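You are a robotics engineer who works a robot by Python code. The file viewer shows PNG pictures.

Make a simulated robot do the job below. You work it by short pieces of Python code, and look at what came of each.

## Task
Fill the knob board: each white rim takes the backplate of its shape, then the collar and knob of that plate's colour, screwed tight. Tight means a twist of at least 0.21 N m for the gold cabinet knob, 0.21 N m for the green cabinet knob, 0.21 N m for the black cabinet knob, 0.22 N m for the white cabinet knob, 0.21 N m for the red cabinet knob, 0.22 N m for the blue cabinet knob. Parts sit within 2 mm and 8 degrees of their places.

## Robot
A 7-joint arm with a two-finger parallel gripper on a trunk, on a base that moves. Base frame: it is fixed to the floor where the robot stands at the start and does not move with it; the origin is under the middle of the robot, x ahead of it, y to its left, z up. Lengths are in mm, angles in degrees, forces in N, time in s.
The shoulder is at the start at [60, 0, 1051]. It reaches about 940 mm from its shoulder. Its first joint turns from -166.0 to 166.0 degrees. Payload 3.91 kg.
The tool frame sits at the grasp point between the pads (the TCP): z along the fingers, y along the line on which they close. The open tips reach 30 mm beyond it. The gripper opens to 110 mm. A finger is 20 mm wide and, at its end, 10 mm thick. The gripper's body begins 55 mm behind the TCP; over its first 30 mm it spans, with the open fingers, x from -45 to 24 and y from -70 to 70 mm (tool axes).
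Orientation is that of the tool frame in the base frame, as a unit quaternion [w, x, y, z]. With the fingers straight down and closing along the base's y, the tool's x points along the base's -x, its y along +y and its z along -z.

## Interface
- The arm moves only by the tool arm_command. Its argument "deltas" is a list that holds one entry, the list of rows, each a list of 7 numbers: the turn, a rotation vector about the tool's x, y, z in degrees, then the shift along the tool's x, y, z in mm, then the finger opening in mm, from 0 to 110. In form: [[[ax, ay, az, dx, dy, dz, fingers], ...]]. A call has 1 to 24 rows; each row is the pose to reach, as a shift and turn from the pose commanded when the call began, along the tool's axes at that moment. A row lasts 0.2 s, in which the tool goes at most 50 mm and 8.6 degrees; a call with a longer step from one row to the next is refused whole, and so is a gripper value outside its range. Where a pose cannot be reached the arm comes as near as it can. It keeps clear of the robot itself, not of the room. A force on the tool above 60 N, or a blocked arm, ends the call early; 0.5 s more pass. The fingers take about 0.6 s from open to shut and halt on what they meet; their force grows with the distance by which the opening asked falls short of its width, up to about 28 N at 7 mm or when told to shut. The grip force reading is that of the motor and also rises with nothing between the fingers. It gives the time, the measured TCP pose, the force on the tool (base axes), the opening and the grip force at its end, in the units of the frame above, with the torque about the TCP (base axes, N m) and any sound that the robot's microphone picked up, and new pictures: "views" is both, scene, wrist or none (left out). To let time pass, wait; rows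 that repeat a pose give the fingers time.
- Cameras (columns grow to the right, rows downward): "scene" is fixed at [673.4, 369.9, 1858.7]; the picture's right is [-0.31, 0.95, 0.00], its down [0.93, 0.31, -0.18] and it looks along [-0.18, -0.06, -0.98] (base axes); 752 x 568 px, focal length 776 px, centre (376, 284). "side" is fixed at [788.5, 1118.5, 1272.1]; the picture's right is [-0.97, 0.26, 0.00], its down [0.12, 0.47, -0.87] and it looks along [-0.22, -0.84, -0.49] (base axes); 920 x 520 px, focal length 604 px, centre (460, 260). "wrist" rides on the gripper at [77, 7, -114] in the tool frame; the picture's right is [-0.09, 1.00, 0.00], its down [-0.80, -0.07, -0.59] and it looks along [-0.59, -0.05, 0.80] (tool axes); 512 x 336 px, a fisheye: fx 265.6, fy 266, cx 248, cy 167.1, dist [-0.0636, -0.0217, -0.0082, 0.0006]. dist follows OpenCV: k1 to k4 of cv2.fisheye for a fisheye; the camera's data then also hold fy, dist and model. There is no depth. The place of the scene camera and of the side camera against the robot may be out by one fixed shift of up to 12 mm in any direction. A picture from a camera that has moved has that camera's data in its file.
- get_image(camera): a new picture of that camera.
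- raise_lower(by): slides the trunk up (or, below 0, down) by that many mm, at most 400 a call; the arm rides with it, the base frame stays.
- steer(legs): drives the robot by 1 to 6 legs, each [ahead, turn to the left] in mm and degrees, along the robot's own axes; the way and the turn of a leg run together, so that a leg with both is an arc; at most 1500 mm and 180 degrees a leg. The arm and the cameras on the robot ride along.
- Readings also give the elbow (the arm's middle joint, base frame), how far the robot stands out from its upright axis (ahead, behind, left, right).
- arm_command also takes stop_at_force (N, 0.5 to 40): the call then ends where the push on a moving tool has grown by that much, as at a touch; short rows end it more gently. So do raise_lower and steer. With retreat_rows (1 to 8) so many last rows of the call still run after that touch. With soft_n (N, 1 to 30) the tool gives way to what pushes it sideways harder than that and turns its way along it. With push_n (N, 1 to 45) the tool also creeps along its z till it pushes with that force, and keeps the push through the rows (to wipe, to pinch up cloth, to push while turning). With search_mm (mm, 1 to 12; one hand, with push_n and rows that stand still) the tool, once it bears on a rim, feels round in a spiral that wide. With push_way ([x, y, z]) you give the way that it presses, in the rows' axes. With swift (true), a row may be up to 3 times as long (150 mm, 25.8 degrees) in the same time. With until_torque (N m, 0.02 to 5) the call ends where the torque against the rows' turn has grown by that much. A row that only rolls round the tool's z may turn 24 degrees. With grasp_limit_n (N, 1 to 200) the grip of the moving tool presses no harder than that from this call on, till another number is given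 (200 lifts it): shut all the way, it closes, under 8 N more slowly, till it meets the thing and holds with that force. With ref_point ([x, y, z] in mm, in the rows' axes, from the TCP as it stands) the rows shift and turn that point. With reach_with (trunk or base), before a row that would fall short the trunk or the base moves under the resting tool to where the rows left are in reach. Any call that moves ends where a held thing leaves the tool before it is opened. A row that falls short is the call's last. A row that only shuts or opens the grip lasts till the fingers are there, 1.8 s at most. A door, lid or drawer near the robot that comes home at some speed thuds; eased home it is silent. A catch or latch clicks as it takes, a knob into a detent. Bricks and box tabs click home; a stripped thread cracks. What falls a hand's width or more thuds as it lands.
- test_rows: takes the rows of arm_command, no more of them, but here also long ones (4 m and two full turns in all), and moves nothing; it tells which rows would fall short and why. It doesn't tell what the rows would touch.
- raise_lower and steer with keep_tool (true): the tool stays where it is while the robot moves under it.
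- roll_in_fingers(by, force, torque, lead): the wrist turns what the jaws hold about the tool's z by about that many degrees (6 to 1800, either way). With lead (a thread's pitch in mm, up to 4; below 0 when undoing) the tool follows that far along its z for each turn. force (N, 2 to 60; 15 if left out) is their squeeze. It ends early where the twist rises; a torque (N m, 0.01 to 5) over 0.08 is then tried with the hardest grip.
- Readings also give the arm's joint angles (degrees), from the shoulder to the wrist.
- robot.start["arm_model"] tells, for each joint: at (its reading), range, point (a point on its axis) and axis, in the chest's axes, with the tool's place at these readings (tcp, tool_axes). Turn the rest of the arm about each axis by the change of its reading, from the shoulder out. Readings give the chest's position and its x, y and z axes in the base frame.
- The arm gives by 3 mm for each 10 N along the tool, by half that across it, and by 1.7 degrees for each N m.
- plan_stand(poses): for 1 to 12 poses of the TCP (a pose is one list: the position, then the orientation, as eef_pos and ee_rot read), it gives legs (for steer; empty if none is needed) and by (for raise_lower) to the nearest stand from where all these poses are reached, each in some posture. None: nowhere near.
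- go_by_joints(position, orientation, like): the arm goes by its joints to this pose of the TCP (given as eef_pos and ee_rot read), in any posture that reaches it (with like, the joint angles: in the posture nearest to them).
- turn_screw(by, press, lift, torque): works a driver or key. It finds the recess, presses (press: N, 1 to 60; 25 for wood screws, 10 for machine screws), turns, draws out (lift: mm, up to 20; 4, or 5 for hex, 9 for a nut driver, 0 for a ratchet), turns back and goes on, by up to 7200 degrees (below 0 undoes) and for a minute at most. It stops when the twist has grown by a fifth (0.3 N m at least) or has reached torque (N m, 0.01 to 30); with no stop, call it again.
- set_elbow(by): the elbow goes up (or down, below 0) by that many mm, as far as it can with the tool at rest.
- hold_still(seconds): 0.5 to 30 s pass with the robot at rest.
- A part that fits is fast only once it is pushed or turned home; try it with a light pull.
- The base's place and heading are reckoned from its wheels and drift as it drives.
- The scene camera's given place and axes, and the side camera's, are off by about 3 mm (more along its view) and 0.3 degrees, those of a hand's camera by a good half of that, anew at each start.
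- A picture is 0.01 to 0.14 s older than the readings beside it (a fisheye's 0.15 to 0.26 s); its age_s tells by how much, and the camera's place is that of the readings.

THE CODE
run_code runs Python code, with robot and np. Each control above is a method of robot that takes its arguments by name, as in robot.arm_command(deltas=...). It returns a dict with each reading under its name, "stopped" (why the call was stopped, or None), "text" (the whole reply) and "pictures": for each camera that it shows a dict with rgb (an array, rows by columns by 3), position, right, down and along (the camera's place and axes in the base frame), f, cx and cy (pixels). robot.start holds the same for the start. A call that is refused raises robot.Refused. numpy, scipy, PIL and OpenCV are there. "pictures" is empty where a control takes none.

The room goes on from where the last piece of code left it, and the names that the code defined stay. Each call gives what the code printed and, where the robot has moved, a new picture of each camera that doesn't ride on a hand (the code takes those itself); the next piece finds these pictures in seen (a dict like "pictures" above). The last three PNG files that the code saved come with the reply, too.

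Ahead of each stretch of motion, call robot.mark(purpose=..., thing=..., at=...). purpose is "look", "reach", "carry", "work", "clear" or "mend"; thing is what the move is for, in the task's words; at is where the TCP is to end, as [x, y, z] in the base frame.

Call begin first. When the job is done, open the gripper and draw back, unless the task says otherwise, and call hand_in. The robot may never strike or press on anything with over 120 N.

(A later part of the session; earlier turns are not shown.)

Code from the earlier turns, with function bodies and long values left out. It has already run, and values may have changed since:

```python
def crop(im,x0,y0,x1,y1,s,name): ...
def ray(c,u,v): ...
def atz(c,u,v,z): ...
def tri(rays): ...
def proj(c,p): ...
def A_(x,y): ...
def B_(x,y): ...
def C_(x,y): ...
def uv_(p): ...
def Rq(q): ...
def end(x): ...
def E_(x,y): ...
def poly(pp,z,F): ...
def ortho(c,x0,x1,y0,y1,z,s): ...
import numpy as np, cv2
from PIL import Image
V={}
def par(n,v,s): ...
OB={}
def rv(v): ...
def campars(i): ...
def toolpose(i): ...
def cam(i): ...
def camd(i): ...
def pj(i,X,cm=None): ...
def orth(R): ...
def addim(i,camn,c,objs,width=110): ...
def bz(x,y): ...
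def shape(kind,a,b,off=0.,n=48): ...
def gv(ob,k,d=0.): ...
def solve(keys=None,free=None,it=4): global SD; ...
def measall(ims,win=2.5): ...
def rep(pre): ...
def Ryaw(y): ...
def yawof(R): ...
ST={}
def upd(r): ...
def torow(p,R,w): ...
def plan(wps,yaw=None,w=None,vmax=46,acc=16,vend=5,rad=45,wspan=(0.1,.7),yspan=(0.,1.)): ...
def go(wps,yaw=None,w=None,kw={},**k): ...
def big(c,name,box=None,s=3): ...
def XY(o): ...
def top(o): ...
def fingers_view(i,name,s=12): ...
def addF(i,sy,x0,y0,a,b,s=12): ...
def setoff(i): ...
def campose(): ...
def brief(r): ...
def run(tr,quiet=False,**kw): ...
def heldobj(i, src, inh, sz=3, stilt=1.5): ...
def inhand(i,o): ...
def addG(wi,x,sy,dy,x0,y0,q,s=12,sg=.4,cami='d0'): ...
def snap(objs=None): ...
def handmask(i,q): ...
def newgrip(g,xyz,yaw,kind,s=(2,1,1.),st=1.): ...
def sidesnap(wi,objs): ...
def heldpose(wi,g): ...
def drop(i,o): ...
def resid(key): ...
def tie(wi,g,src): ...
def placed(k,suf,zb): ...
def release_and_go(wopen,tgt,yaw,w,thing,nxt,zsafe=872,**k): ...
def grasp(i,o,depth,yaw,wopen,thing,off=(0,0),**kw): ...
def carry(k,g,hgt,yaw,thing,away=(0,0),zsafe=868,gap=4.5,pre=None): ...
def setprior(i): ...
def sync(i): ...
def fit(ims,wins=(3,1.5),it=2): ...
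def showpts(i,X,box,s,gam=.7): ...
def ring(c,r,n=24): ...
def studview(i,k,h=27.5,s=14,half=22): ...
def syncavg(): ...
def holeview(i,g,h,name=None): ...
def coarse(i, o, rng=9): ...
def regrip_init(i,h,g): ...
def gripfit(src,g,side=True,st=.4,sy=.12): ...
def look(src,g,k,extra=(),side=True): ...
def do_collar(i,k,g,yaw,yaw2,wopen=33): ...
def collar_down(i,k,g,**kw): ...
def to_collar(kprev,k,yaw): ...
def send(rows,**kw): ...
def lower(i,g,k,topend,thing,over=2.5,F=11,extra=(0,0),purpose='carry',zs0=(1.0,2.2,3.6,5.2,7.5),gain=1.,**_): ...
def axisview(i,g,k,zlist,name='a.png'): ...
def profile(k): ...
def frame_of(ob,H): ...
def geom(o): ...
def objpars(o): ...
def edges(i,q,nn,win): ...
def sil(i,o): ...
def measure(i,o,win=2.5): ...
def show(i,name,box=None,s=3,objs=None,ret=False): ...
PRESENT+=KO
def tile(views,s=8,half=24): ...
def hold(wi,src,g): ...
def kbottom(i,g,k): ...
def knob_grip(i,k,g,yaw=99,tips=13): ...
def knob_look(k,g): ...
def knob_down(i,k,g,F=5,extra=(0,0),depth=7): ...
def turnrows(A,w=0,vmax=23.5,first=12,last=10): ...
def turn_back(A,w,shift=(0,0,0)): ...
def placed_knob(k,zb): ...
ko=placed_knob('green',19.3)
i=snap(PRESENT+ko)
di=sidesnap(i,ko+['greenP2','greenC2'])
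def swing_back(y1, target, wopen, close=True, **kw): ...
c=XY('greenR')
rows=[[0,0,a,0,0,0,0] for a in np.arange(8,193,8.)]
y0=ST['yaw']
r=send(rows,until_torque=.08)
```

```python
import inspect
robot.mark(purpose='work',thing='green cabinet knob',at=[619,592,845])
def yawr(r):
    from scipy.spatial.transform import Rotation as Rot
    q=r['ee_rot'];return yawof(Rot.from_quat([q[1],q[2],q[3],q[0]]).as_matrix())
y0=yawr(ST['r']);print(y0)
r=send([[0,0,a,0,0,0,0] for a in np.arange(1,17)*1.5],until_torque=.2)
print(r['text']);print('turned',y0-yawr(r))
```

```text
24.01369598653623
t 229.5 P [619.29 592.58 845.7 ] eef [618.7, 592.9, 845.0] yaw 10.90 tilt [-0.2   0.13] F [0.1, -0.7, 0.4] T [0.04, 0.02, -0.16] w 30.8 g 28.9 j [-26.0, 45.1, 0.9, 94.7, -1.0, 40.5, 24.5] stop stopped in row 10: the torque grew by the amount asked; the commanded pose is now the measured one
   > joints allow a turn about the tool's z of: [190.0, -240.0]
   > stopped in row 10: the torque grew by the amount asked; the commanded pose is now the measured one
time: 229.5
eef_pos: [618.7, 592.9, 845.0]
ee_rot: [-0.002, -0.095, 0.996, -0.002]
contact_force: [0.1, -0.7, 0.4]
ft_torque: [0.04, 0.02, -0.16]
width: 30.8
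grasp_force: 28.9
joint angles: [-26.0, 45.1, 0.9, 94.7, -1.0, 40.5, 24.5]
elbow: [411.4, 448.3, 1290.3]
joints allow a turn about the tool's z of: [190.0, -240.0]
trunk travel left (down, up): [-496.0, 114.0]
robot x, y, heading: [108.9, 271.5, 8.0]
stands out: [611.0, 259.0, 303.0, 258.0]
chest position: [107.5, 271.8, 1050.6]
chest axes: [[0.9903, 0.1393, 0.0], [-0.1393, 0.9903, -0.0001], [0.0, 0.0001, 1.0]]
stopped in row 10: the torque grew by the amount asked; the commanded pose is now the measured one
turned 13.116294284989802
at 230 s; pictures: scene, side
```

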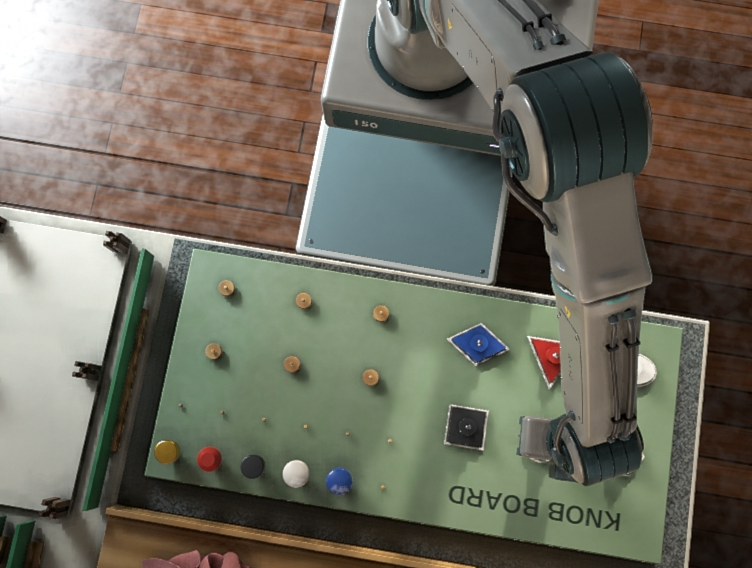

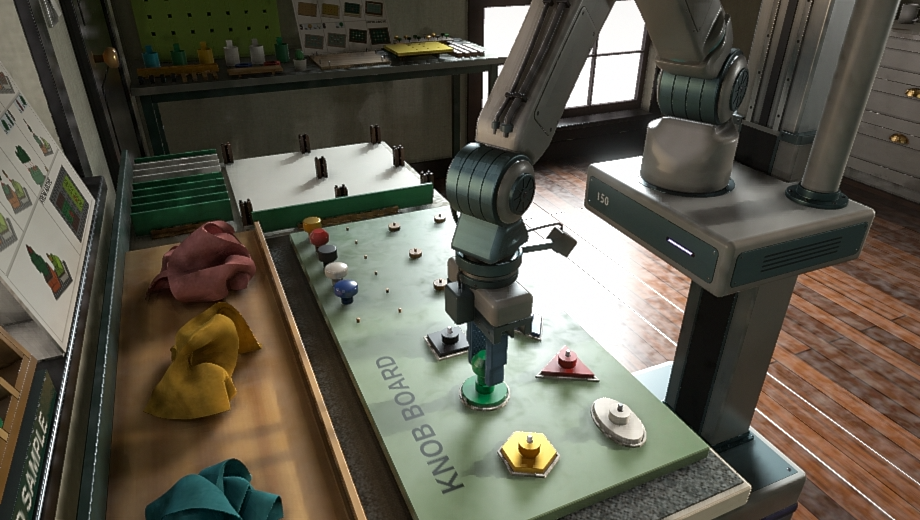

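```python
y0=yawr(ST['r'])
r=send([[0,0,.7,0,0,0,0],[0,0,1.2,0,0,0,0],[0,0,1.2,0,0,0,0],[0,0,1.2,0,0,0,0]])
print(r['text']);print('turned',y0-yawr(r))
```

```text
t 230.5 P [619.35 591.61 845.04] eef [618.7, 592.9, 845.0] yaw 10.44 tilt [-0.18  0.17] F [-0.5, -1.1, 1.0] T [-0.15, -0.05, 0.2] w 30.8 g 27.3 j [-26.0, 45.1, 0.8, 94.7, -0.9, 40.5, 24.8] stop None
   > mean force: [-0.34, -0.76, 0.5]
   > joints allow a turn about the tool's z of: [190.0, -240.0]
time: 230.5
eef_pos: [618.7, 592.9, 845.0]
ee_rot: [-0.002, -0.091, 0.996, -0.001]
contact_force: [-0.5, -1.1, 1.0]
mean force: [-0.34, -0.76, 0.5]
ft_torque: [-0.15, -0.05, 0.2]
width: 30.8
grasp_force: 27.3
joint angles: [-26.0, 45.1, 0.8, 94.7, -0.9, 40.5, 24.8]
elbow: [411.4, 448.3, 1290.3]
joints allow a turn about the tool's z of: [190.0, -240.0]
trunk travel left (down, up): [-496.0, 114.0]
robot x, y, heading: [108.9, 271.5, 8.0]
stands out: [611.0, 259.0, 303.0, 258.0]
chest position: [107.5, 271.8, 1050.6]
chest axes: [[0.9902, 0.1394, 0.0], [-0.1394, 0.9902, -0.0001], [0.0, 0.0001, 1.0]]
turned 0.45648424330346593
at 231 s; pictures: scene, side
```

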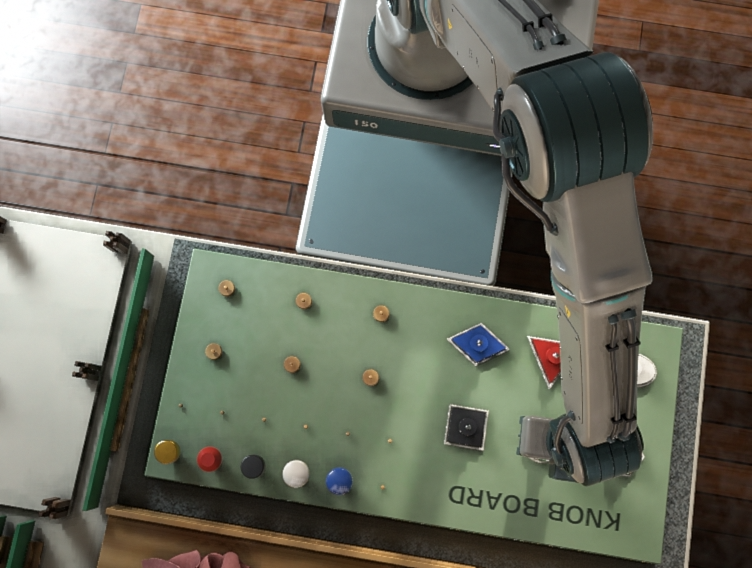

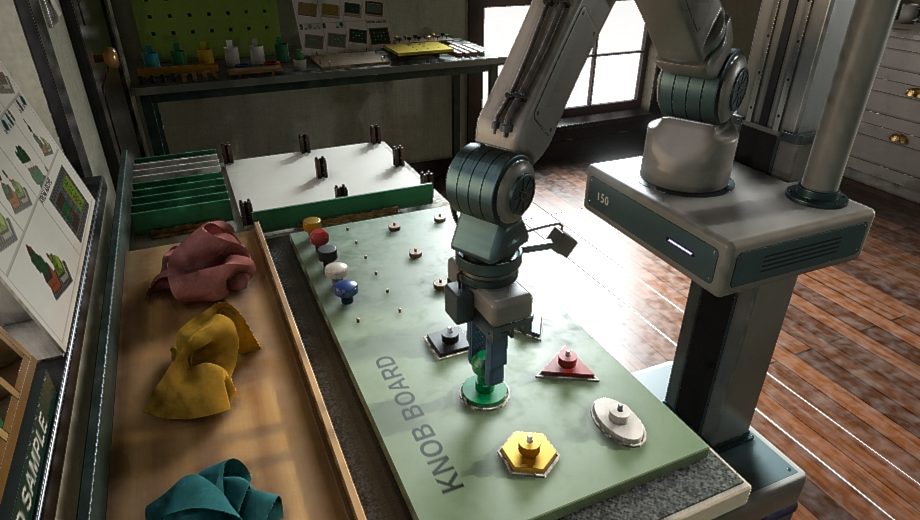

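```python
def tstep(a):
    r=robot.arm_command(deltas=[[[0,0,a,0,0,0,0],[0,0,a,0,0,0,0]]])
    from scipy.spatial.transform import Rotation as Rot
    ST['R']=ST['R']@Rot.from_rotvec([0,0,np.radians(a)]).as_matrix();ST['yaw']-=a;ST['r']=r
    print('t',r['time'],'step',a,'yaw %.2f'%yawr(r),'T',r['ft_torque'],'F',r['contact_force'],r['stopped'],[l for l in r['text'].split('\n') if 'sound' in l or 'hear' in l or 'crack' in l])
    return r['ft_torque'][2]
T=tstep(.5)
if T<.27: T=tstep(1.0)
```

```text
t 231.2 step 0.5 yaw 9.98 T [-0.19, -0.11, 0.11] F [-0.4, 0.2, 0.1] None []
t 231.7 step 1.0 yaw 9.06 T [0.07, 0.05, 0.25] F [0.1, 0.0, 0.3] None []
at 232 s; pictures: scene, side
```

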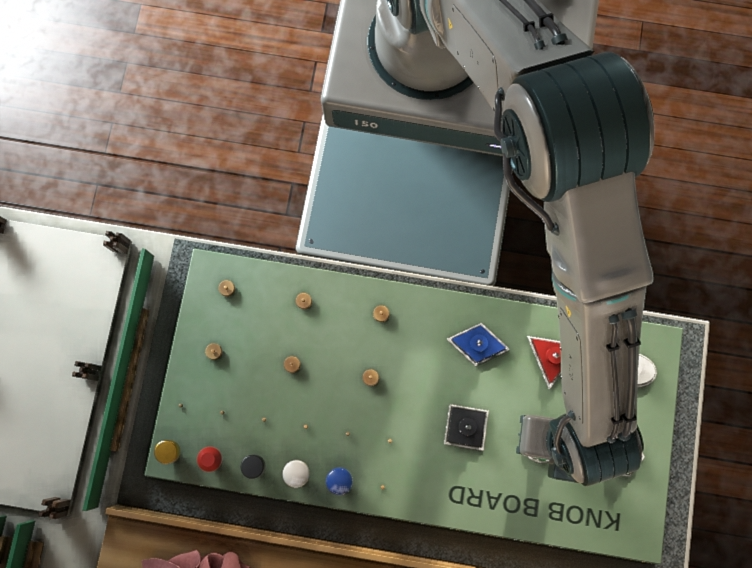

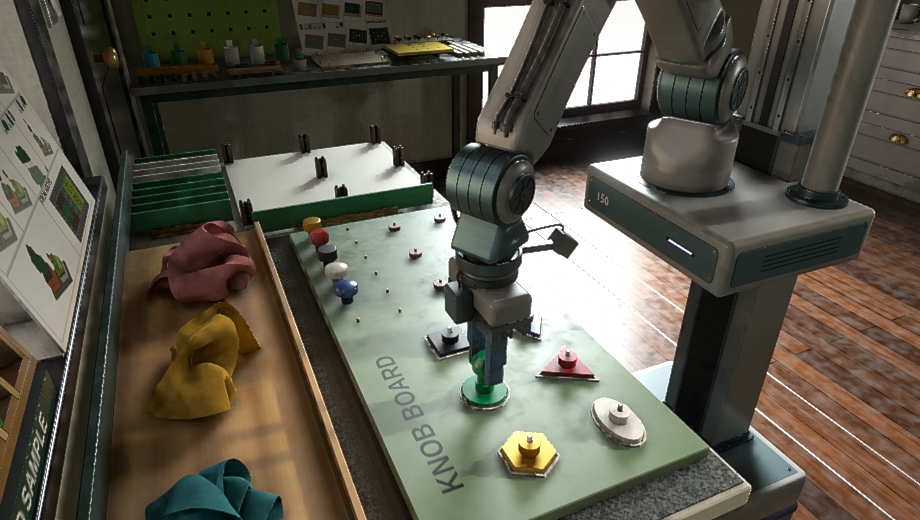

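```python
T=tstep(2.0)
if T<.28: T=tstep(2.0)
if T<.28: T=tstep(2.0)
```

```text
t 232.2 step 2.0 yaw 7.11 T [-0.08, -0.06, 0.26] F [0.0, -0.2, 1.1] None []
t 232.8 step 2.0 yaw 5.04 T [0.24, 0.03, 0.25] F [0.1, -2.6, 1.7] None []
t 233.4 step 2.0 yaw 3.32 T [-0.23, 0.04, 0.26] F [-0.5, -1.8, 1.8] None []
at 233 s; pictures: scene, side
```

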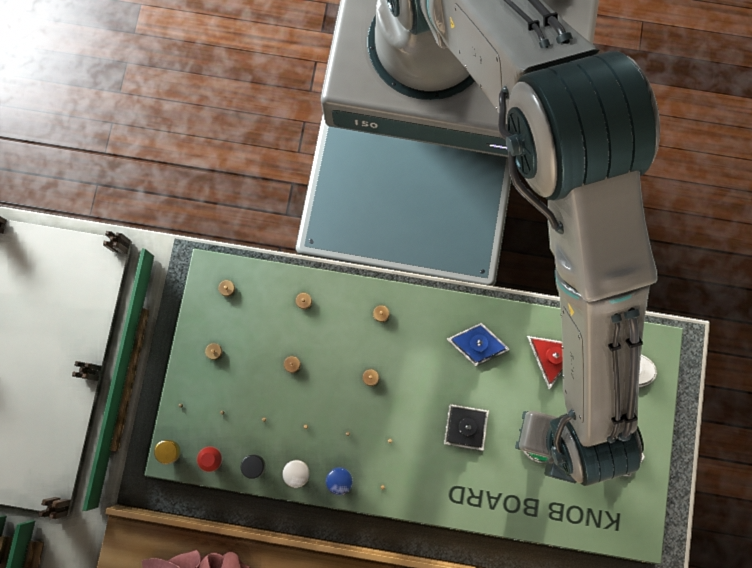

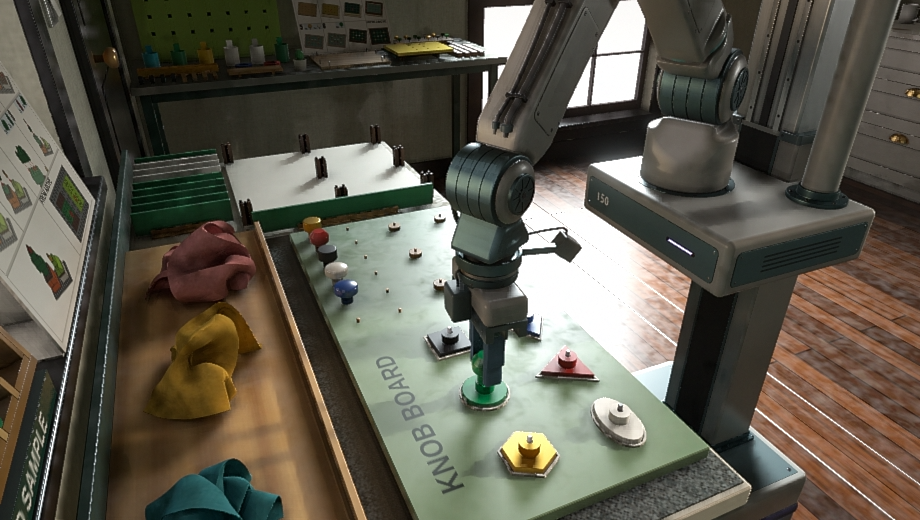

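```python
a0=robot.get_image(camera='wrist')['pictures']['wrist']['rgb']
T=tstep(5.0)
if T<.3: T=tstep(5.0)
a1=robot.get_image(camera='wrist')['pictures']['wrist']['rgb']
Image.fromarray(np.hstack([np.array(Image.fromarray(a[60:200,180:320]).resize((700,700),Image.BICUBIC)) for a in (a0,a1)])).save('b.png')
```

```text
t 234.0 step 5.0 yaw -1.95 T [0.3, 0.0, 0.39] F [0.8, -1.7, 0.3] None []
at 234 s; pictures: scene, side, b.png
```

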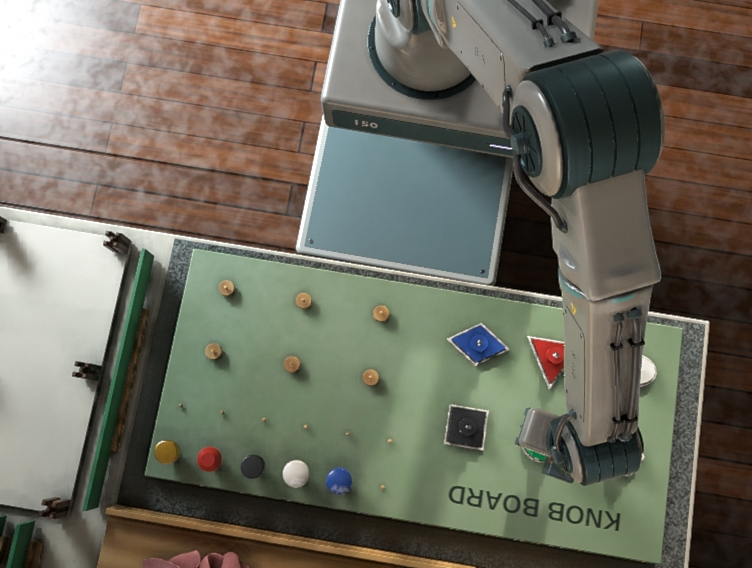

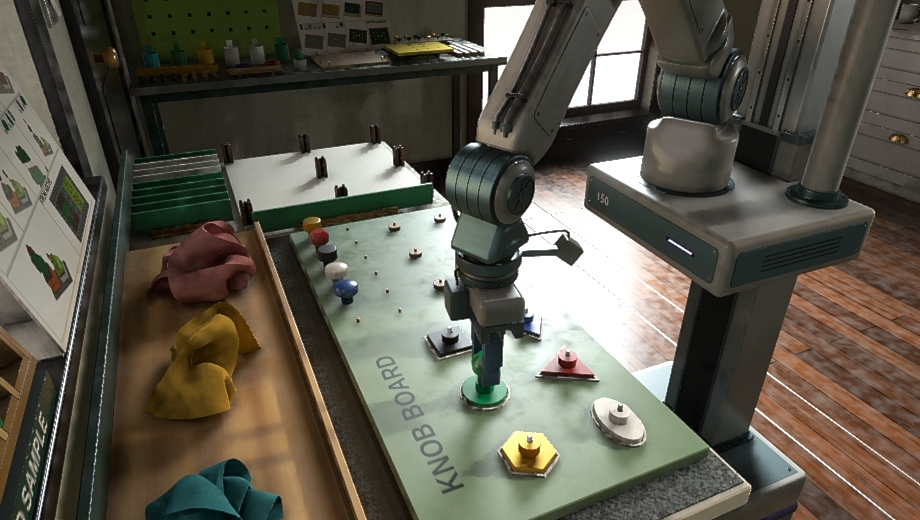

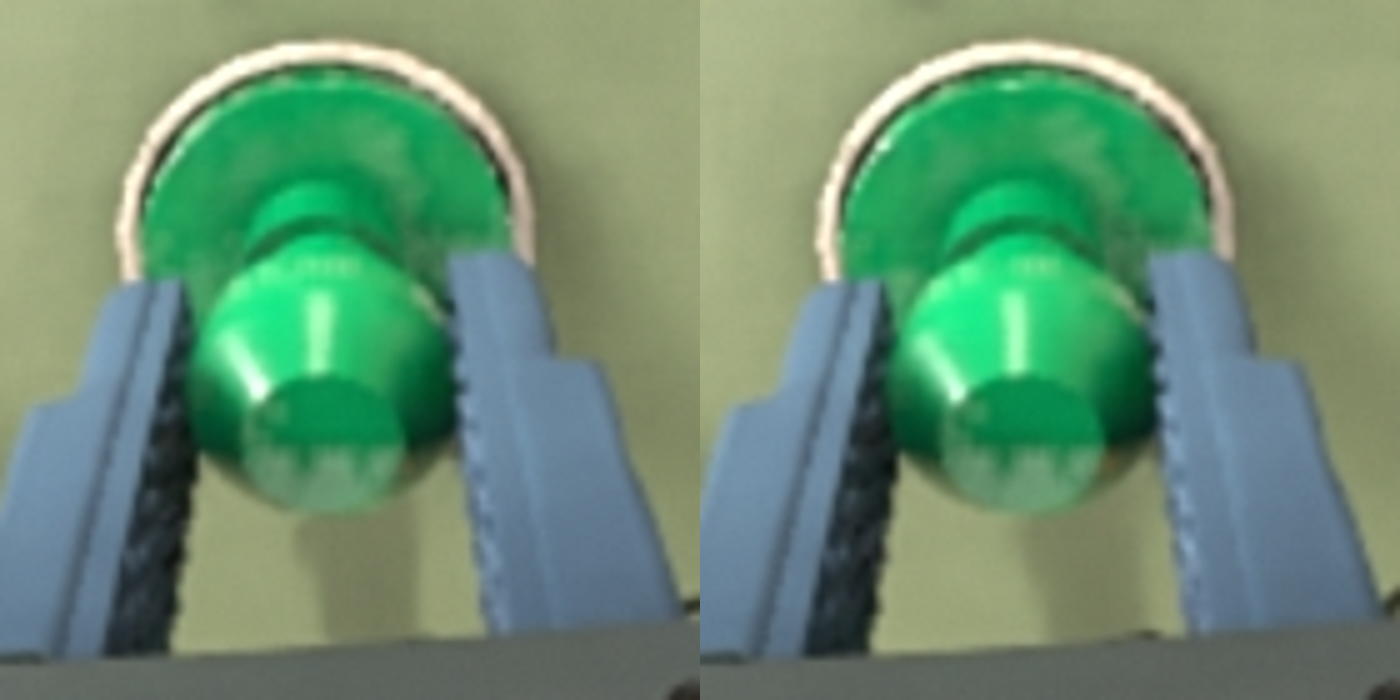

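```python
for o in ['greenK2','greenS2']:
    if o not in PRESENT: PRESENT.append(o)
print(V['greenK2.zb'],[ (k,round(top(k+'K'),1)) for k in ['blue','white','black','red','gold']])
def to_knob(k,prev,zsafe=884):
    tgt=[*XY(k+'K'),top(k+'K')+40]
    r=release_and_go(max(ST['w']+12,2*V[k+'K.R']+14),tgt,99,2*V[k+'K.R']+14,prev+' cabinet knob',k+' cabinet knob',zsafe=zsafe)
    i=snap();fit([i]);rep(k+'K');rep(i)
    q=pj(i,np.array([*XY(k+'K'),top(k+'K')-15]))[0].astype(int)
    show(i,'b.png',(q[0]-90,q[1]-70,q[0]+90,q[1]+70),6)
    return i
ST['w']=30.8
i=to_knob('blue','green')
```

```text
18.55821735420099 [('blue', np.float64(813.9)), ('white', np.float64(814.4)), ('black', np.float64(813.9)), ('red', np.float64(820.0)), ('gold', np.float64(814.4))]
opened 47.7 [-1.2, -0.2, -0.1] None []
t 239.1 P [753.38 345.09 853.24] eef [753.1, 345.7, 853.1] yaw 98.70 tilt [-0.06  0.15] F [0.1, 0.5, 0.2] T [0.01, 0.01, 0.04] w 47.7 g 0.0 j [14.8, 50.8, 20.7, 84.6, -21.6, 48.7, -77.3] stop None
   > joints allow a turn about the tool's z of: [300.0, -120.0]
blueK.za 15.00(2.50), blueK.zb 17.22(0.25), blueK.zc 27.31(0.21), blueK.H 32.20(1.80), blueK.rt 9.87(2.00), blueK.ra 10.00(2.50), blueK.R 16.88(0.06), blueK.rs 8.68(0.16), blueK.x 754.76(0.15), blueK.y 346.46(0.15)
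w49.x -0.46(0.20), w49.y 0.56(0.21), w49.z 0.61(0.35), w49.a 0.01(0.12), w49.b 0.02(0.12), w49.c -0.00(0.14)
at 239 s; pictures: scene, side, b.png
```

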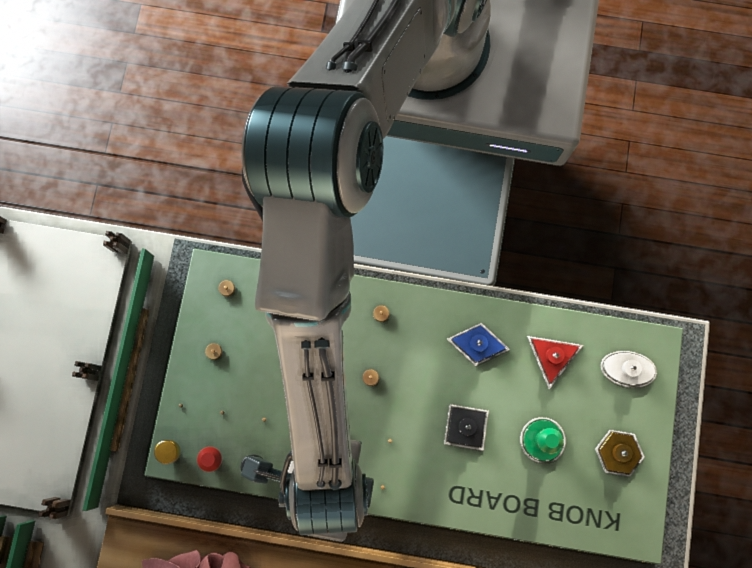

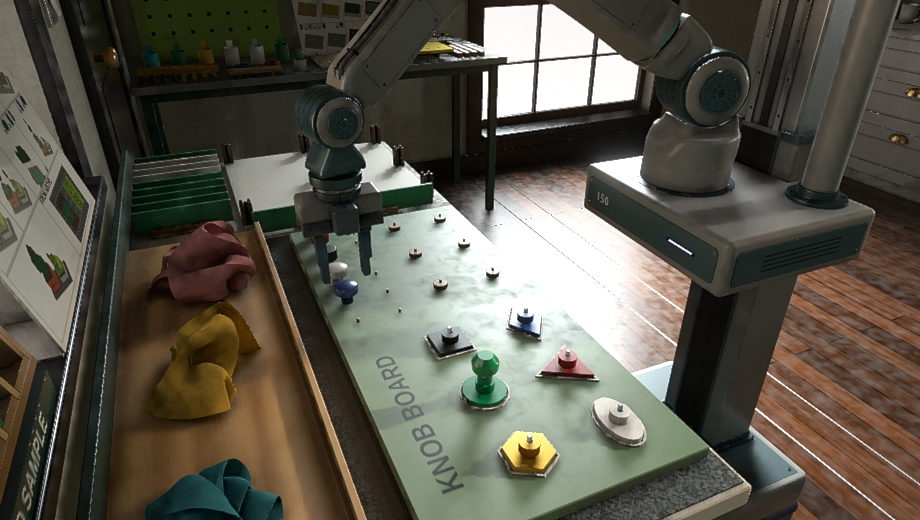

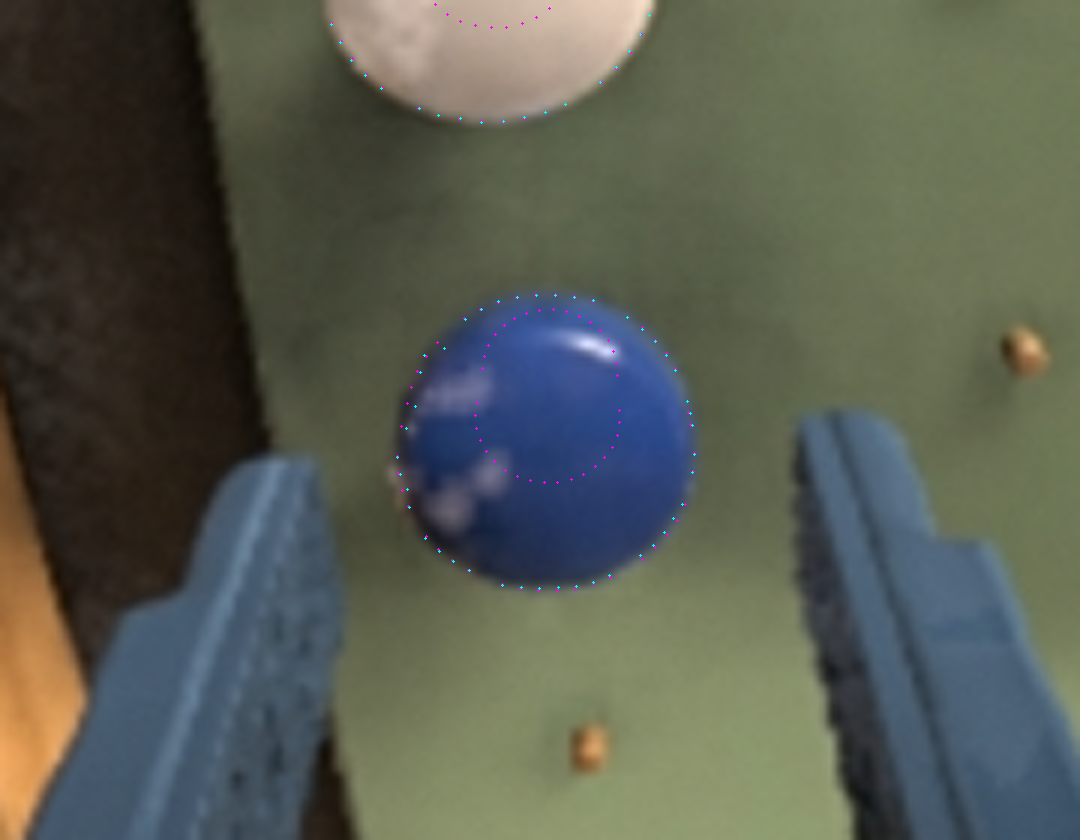

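```python
r,i=knob_grip(i,'blue','gBK')
```

```text
target [754.8 346.5 824.8] 6
t 240.8 P [754.85 347.9  825.24] eef [755.0, 347.2, 824.4] yaw 99.04 tilt [-0.03 -0.11] F [0.8, 0.1, -0.4] T [0.0, -0.05, -0.02] w 33.3 g 28.2 j [14.2, 53.5, 19.9, 84.6, -22.6, 45.6, -77.0] stop None
   > joints allow a turn about the tool's z of: [300.0, -120.0]
gBK.x 0.76(0.26), gBK.y 0.06(0.11), gBK.z 10.80(1.17), gBK.yaw 0.00(0.00), gBK.rx 0.20(0.48), gBK.ry 0.09(0.55)
w50.x -0.26(0.23), w50.y -0.34(0.19), w50.z -0.59(0.35), w50.a 0.03(0.12), w50.b 0.01(0.12), w50.c 0.01(0.16)
at 241 s; pictures: scene, side, c.png
```

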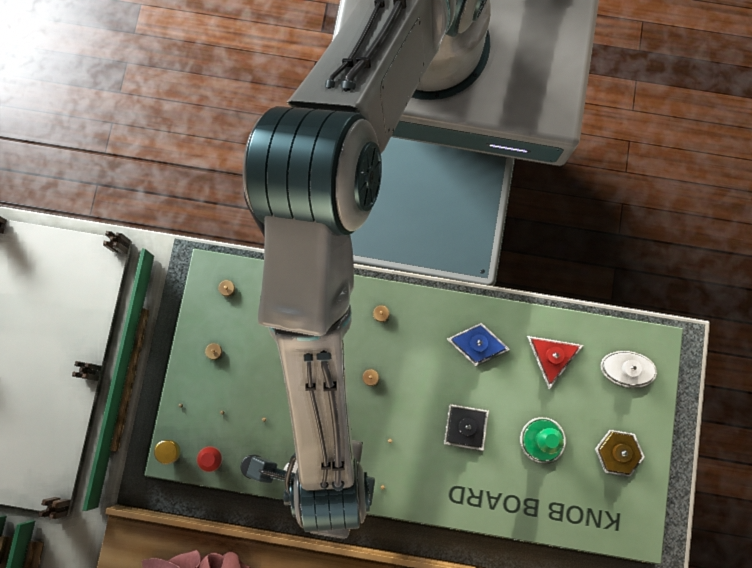

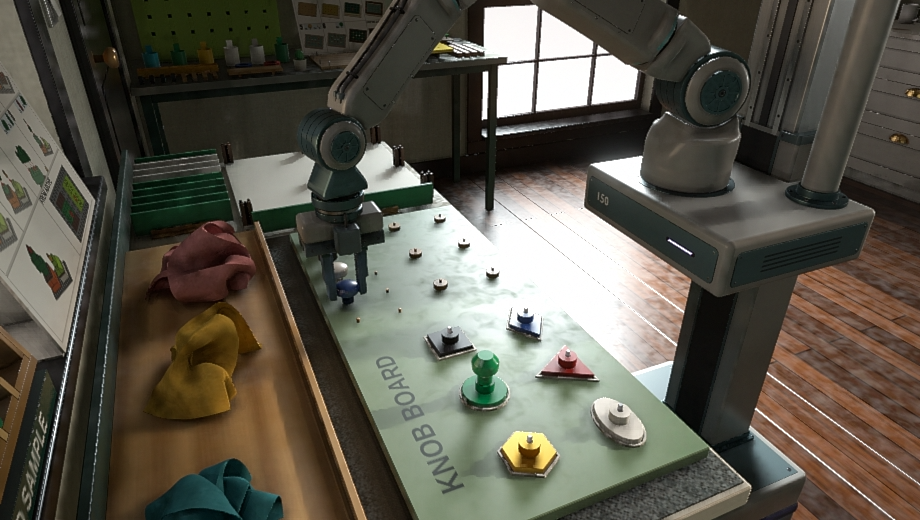

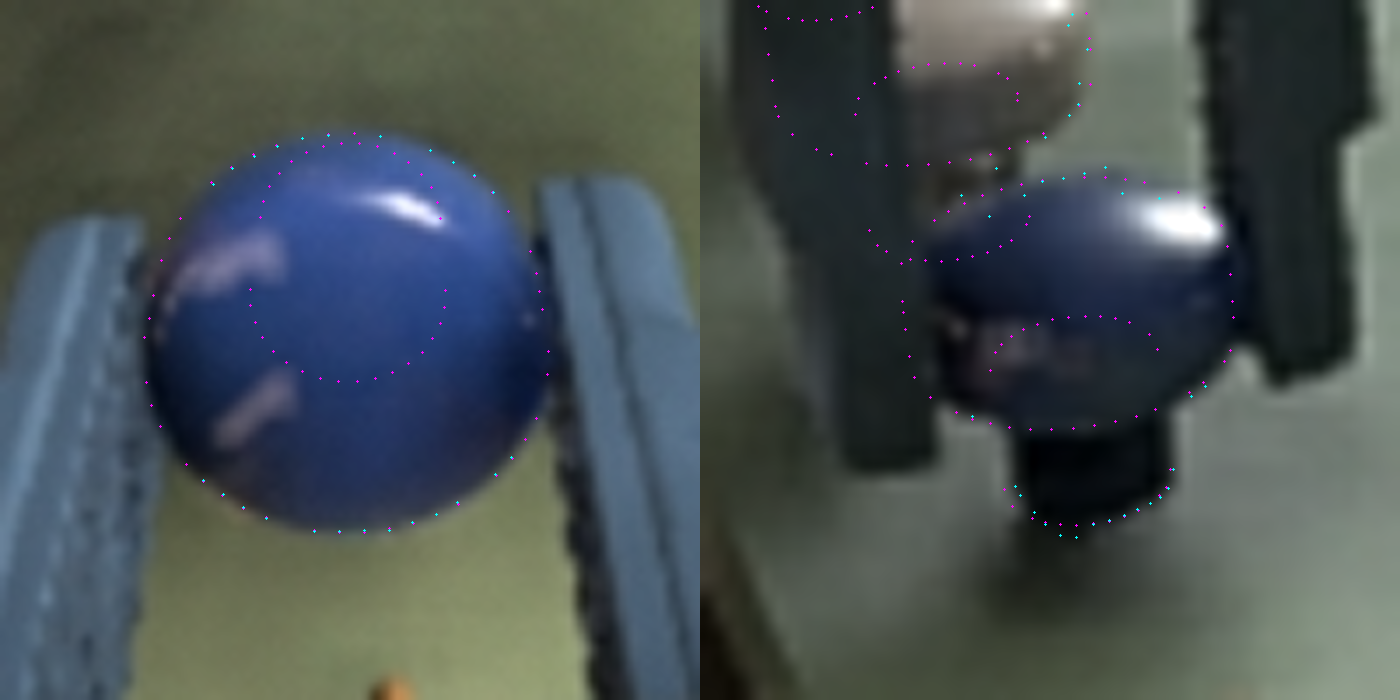

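```python
r=carry('blue','gBK',V['blueK.H'],100,'blue cabinet knob',gap=3.0,zsafe=880)
i=knob_look('blue','gBK')
```

```text
rows 12 target [521.3 471.5 855.7]
t 243.6 P [521.98 471.66 855.6 ] eef [521.5, 471.3, 856.2] yaw 100.05 tilt [ 0.16 -0.06] F [0.2, 0.3, -1.0] T [0.01, 0.01, 0.0] w 33.3 g 28.1 j [-3.0, 31.3, 20.2, 125.4, -23.1, 26.7, -50.7] stop None
   > joints allow a turn about the tool's z of: [300.0, -160.0]
gBK.x 0.92(0.20), gBK.y 0.05(0.10), gBK.z 10.72(1.16), gBK.yaw 0.00(0.00), gBK.rx 0.18(0.44), gBK.ry 0.11(0.51)
w51.x -0.80(0.21), w51.y -0.08(0.23), w51.z 0.52(0.30), w51.a 0.02(0.11), w51.b 0.03(0.11), w51.c 0.04(0.12)
stud [521.38 470.71] collar [521.72 470.36] to stud [ 0.15 -0.01] tool [ 0.03 -0.14  0.  ] bottom over board 31.4
at 244 s; pictures: scene, side, b.png, c.png
```

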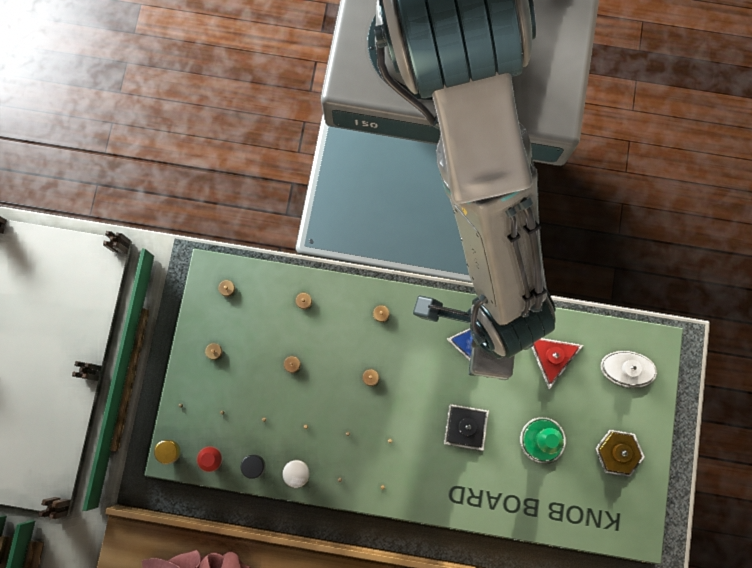

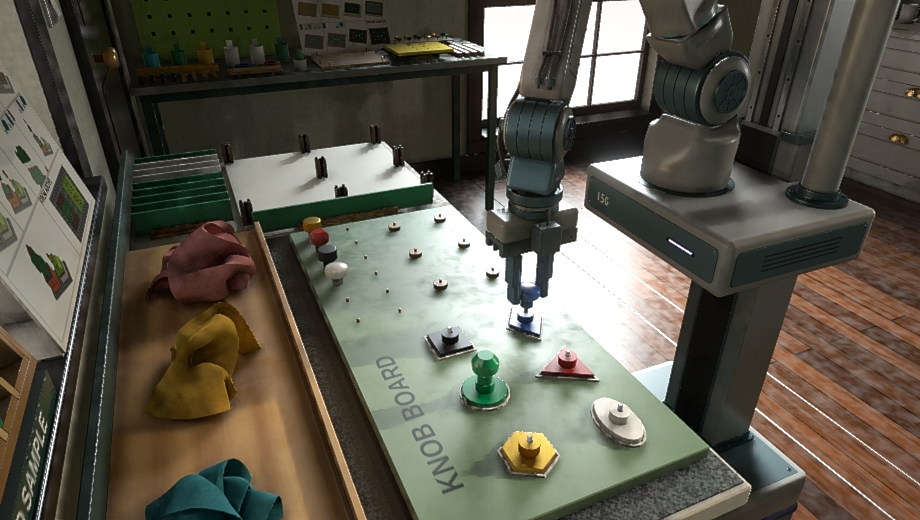

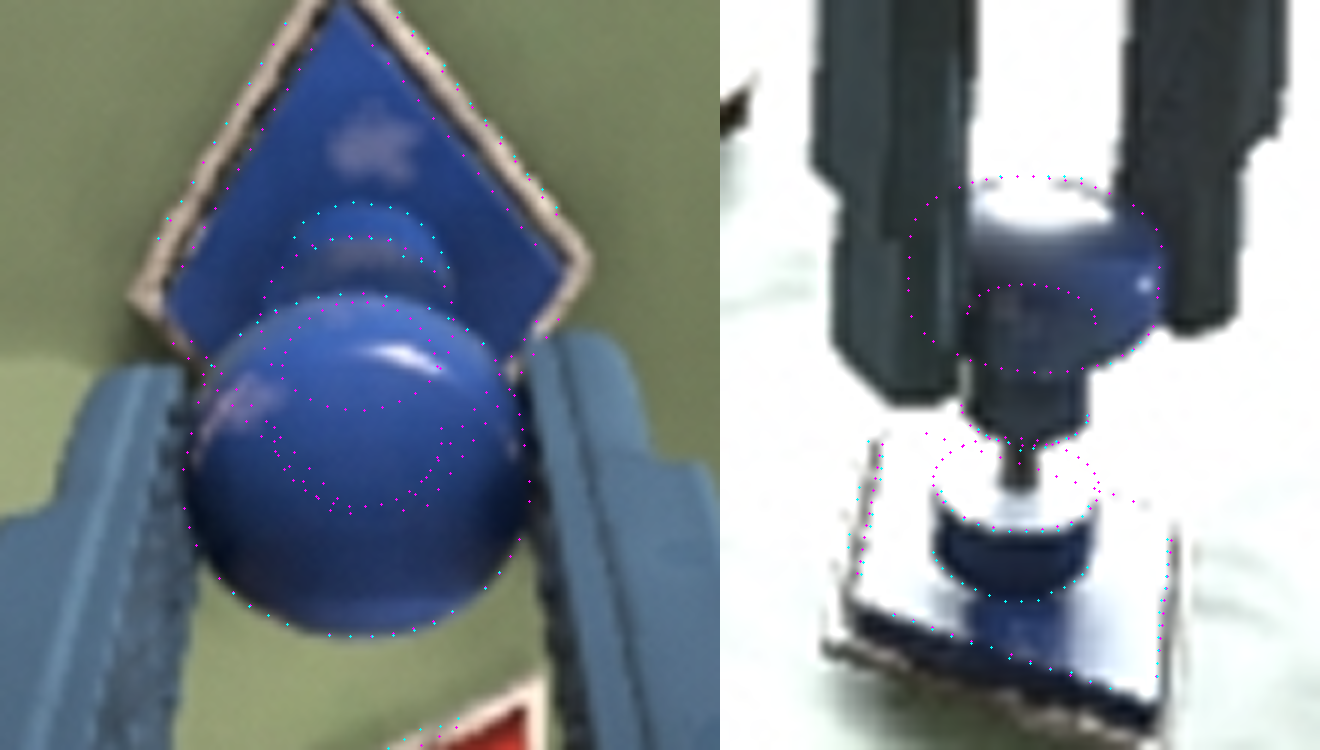

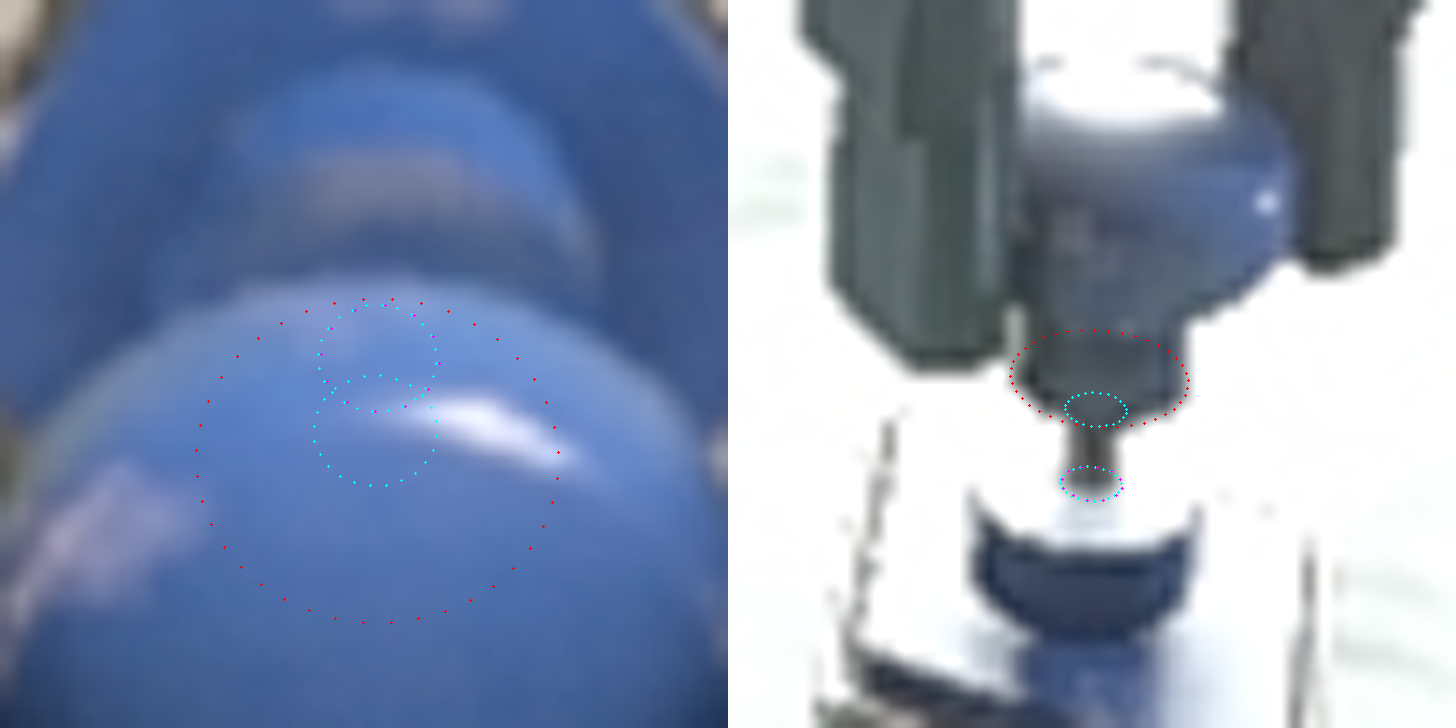

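```python
z0=ST['eef'][2];b0=kbottom(i,'gBK','blue')[2]-bz(*XY('blueR'))
r=knob_down(i,'blue','gBK')
print('bottom now',b0-(z0-r['eef_pos'][2]))
```

```text
t 245.8 P [521.92 470.96 848.84] eef [521.2, 470.7, 847.9] yaw 100.13 tilt [ 0.26 -0.13] F [-0.4, -0.1, 0.6] T [-0.04, -0.01, -0.01] w 33.3 g 27.7 j [-3.7, 32.3, 19.3, 125.4, -23.8, 25.6, -50.1] stop stopped in row 8: the force on the tool changed by as much as was asked; the commanded pose now lies on the row's line, as far along as the tool got
   > joints allow a turn about the tool's z of: [300.0, -160.0]
   > stopped in row 8: the force on the tool changed by as much as was asked; the commanded pose now lies on the row's line, as far along as the tool got
bottom now 23.142635575055124
at 246 s; pictures: scene, side
```

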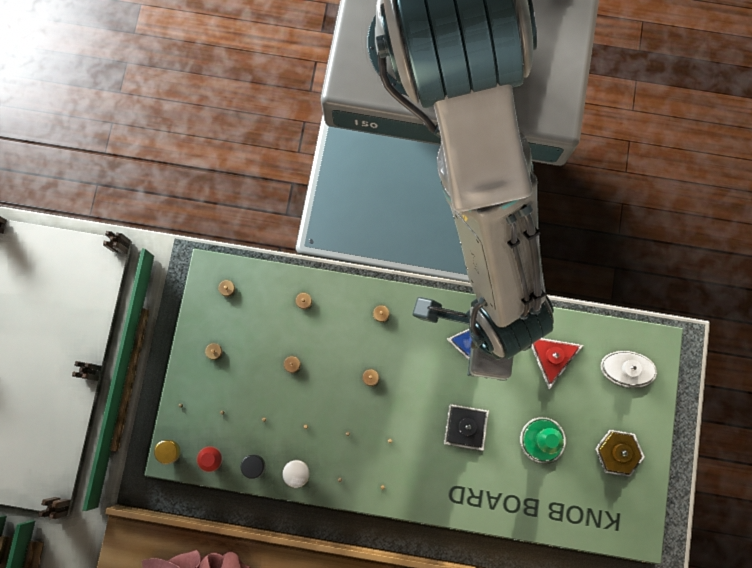

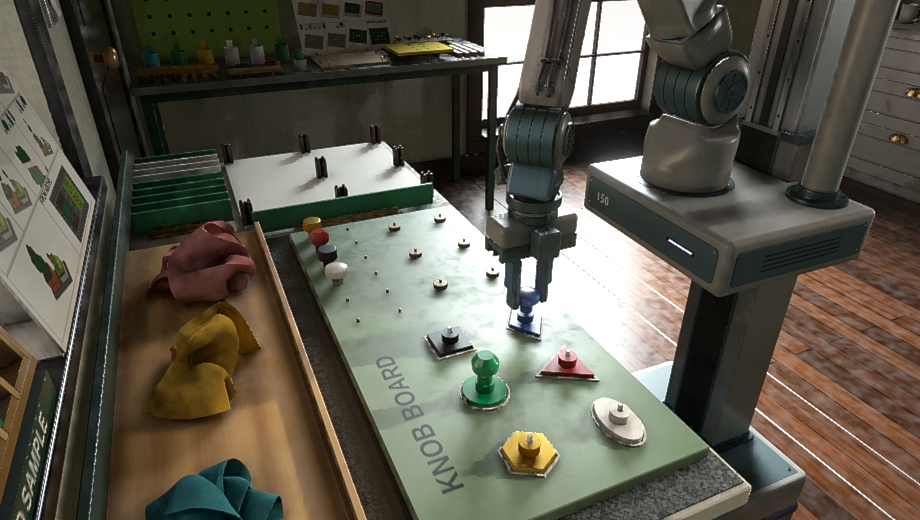

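```python
TOT={}
def stroke(k,A,slow=0,ut=.09,push=4,**kw):
    # clockwise stroke of A degrees; the last 'slow' degrees at 8 deg a row
    y0=ST['yaw'];ya=yawr(ST['r'])
    rows=turnrows(A-slow,last=10 if not slow else 14)
    if slow:
        n=int(np.ceil(slow/8.5));rows+=[[0,0,A-slow+slow*(j+1)/n,0,0,0,0] for j in range(n)]
    assert len(rows)<=24,len(rows)
    ST['yaw']-=A
    r=send(rows,push_n=push,until_torque=ut,**kw)
    d=(ya-yawr(r))%360
    if r['stopped']:
        import re
        m=re.search(r'row (\d+)',r['stopped']);ex=rows[int(m.group(1))-1][2] if m else A
    else: ex=A
    d+=360*round((ex-d)/360);ST['yaw']=y0-d
    TOT[k]=TOT.get(k,0)+d;print('turned %.0f total %.0f yaw %.1f'%(d,TOT[k],ST['yaw']))
    return r
robot.mark(purpose='work',thing='blue cabinet knob',at=[521,471,844])
r=stroke('blue',240,ref_point=[round(V['gBK.x'],2),0,0])
```

```text
t 248.9 P [522.82 470.55 849.42] eef [521.2, 469.8, 847.2] yaw -140.49 tilt [ 0.06 -0.03] F [0.5, 3.9, 2.8] T [0.17, -0.01, 0.03] w 33.3 g 28.7 j [-53.1, 37.7, -39.4, 125.5, 46.6, 32.4, 126.9] stop None
   > joints allow a turn about the tool's z of: [60.0, -360.0]
turned 240 total 240 yaw -140.3
at 249 s; pictures: scene, side
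```

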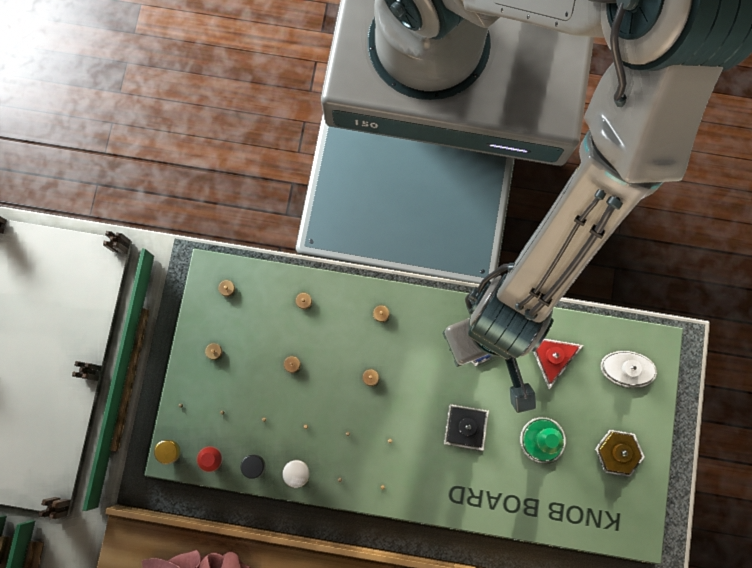

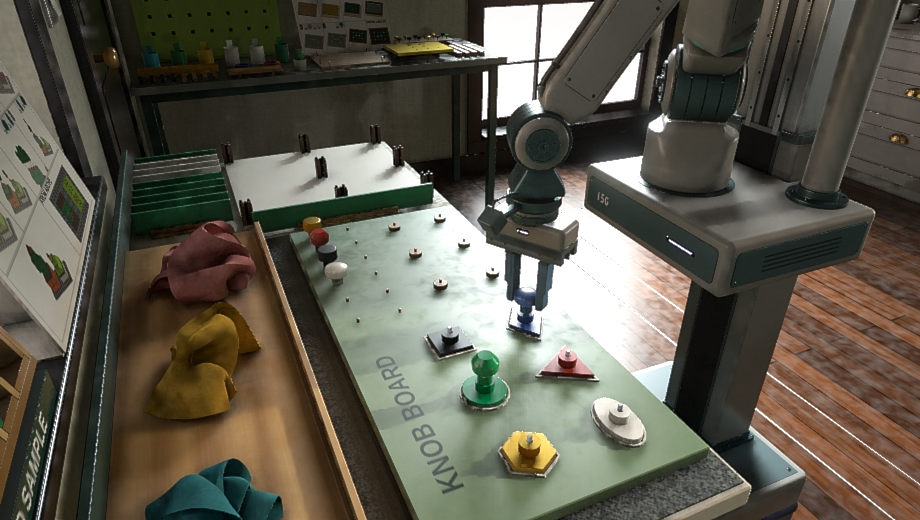

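```python
def restroke(k,y1,A,c=None,**kw):
    c=XY(k+'R') if c is None else c
    ST['p']=np.array(ST['eef'],float)-np.r_[np.array(ST['r']['contact_force'][:2])*.15,ST['r']['contact_force'][2]*.1]
    ST['w']=ST['r']['width']
    swing_back(y1,[c[0],c[1],ST['p'][2]],2*V[k+'K.R']+8)
    return stroke(k,A,**kw)
r=restroke('blue',180,305)
```

```text
t 254.3 P [522.45 471.1  846.04] eef [521.9, 470.9, 845.0] yaw 180.46 tilt [-0.24  0.05] F [-0.4, -1.5, 0.4] T [0.0, 0.0, 0.02] w 33.1 g 28.0 j [12.3, 38.0, 39.1, 125.3, -46.8, 32.5, -110.2] stop None
   > joints allow a turn about the tool's z of: [360.0, -80.0]
t 258.0 P [522.73 469.9  846.25] eef [521.7, 469.9, 844.3] yaw -125.06 tilt [-0.31 -0.19] F [-0.6, -3.0, 1.1] T [-0.03, 0.06, 0.03] w 33.1 g 28.1 j [-50.0, 36.7, -35.3, 125.4, 42.6, 30.3, 115.1] stop None
   > joints allow a turn about the tool's z of: [80.0, -360.0]
turned 306 total 546 yaw -125.2
at 258 s; pictures: scene, side
```

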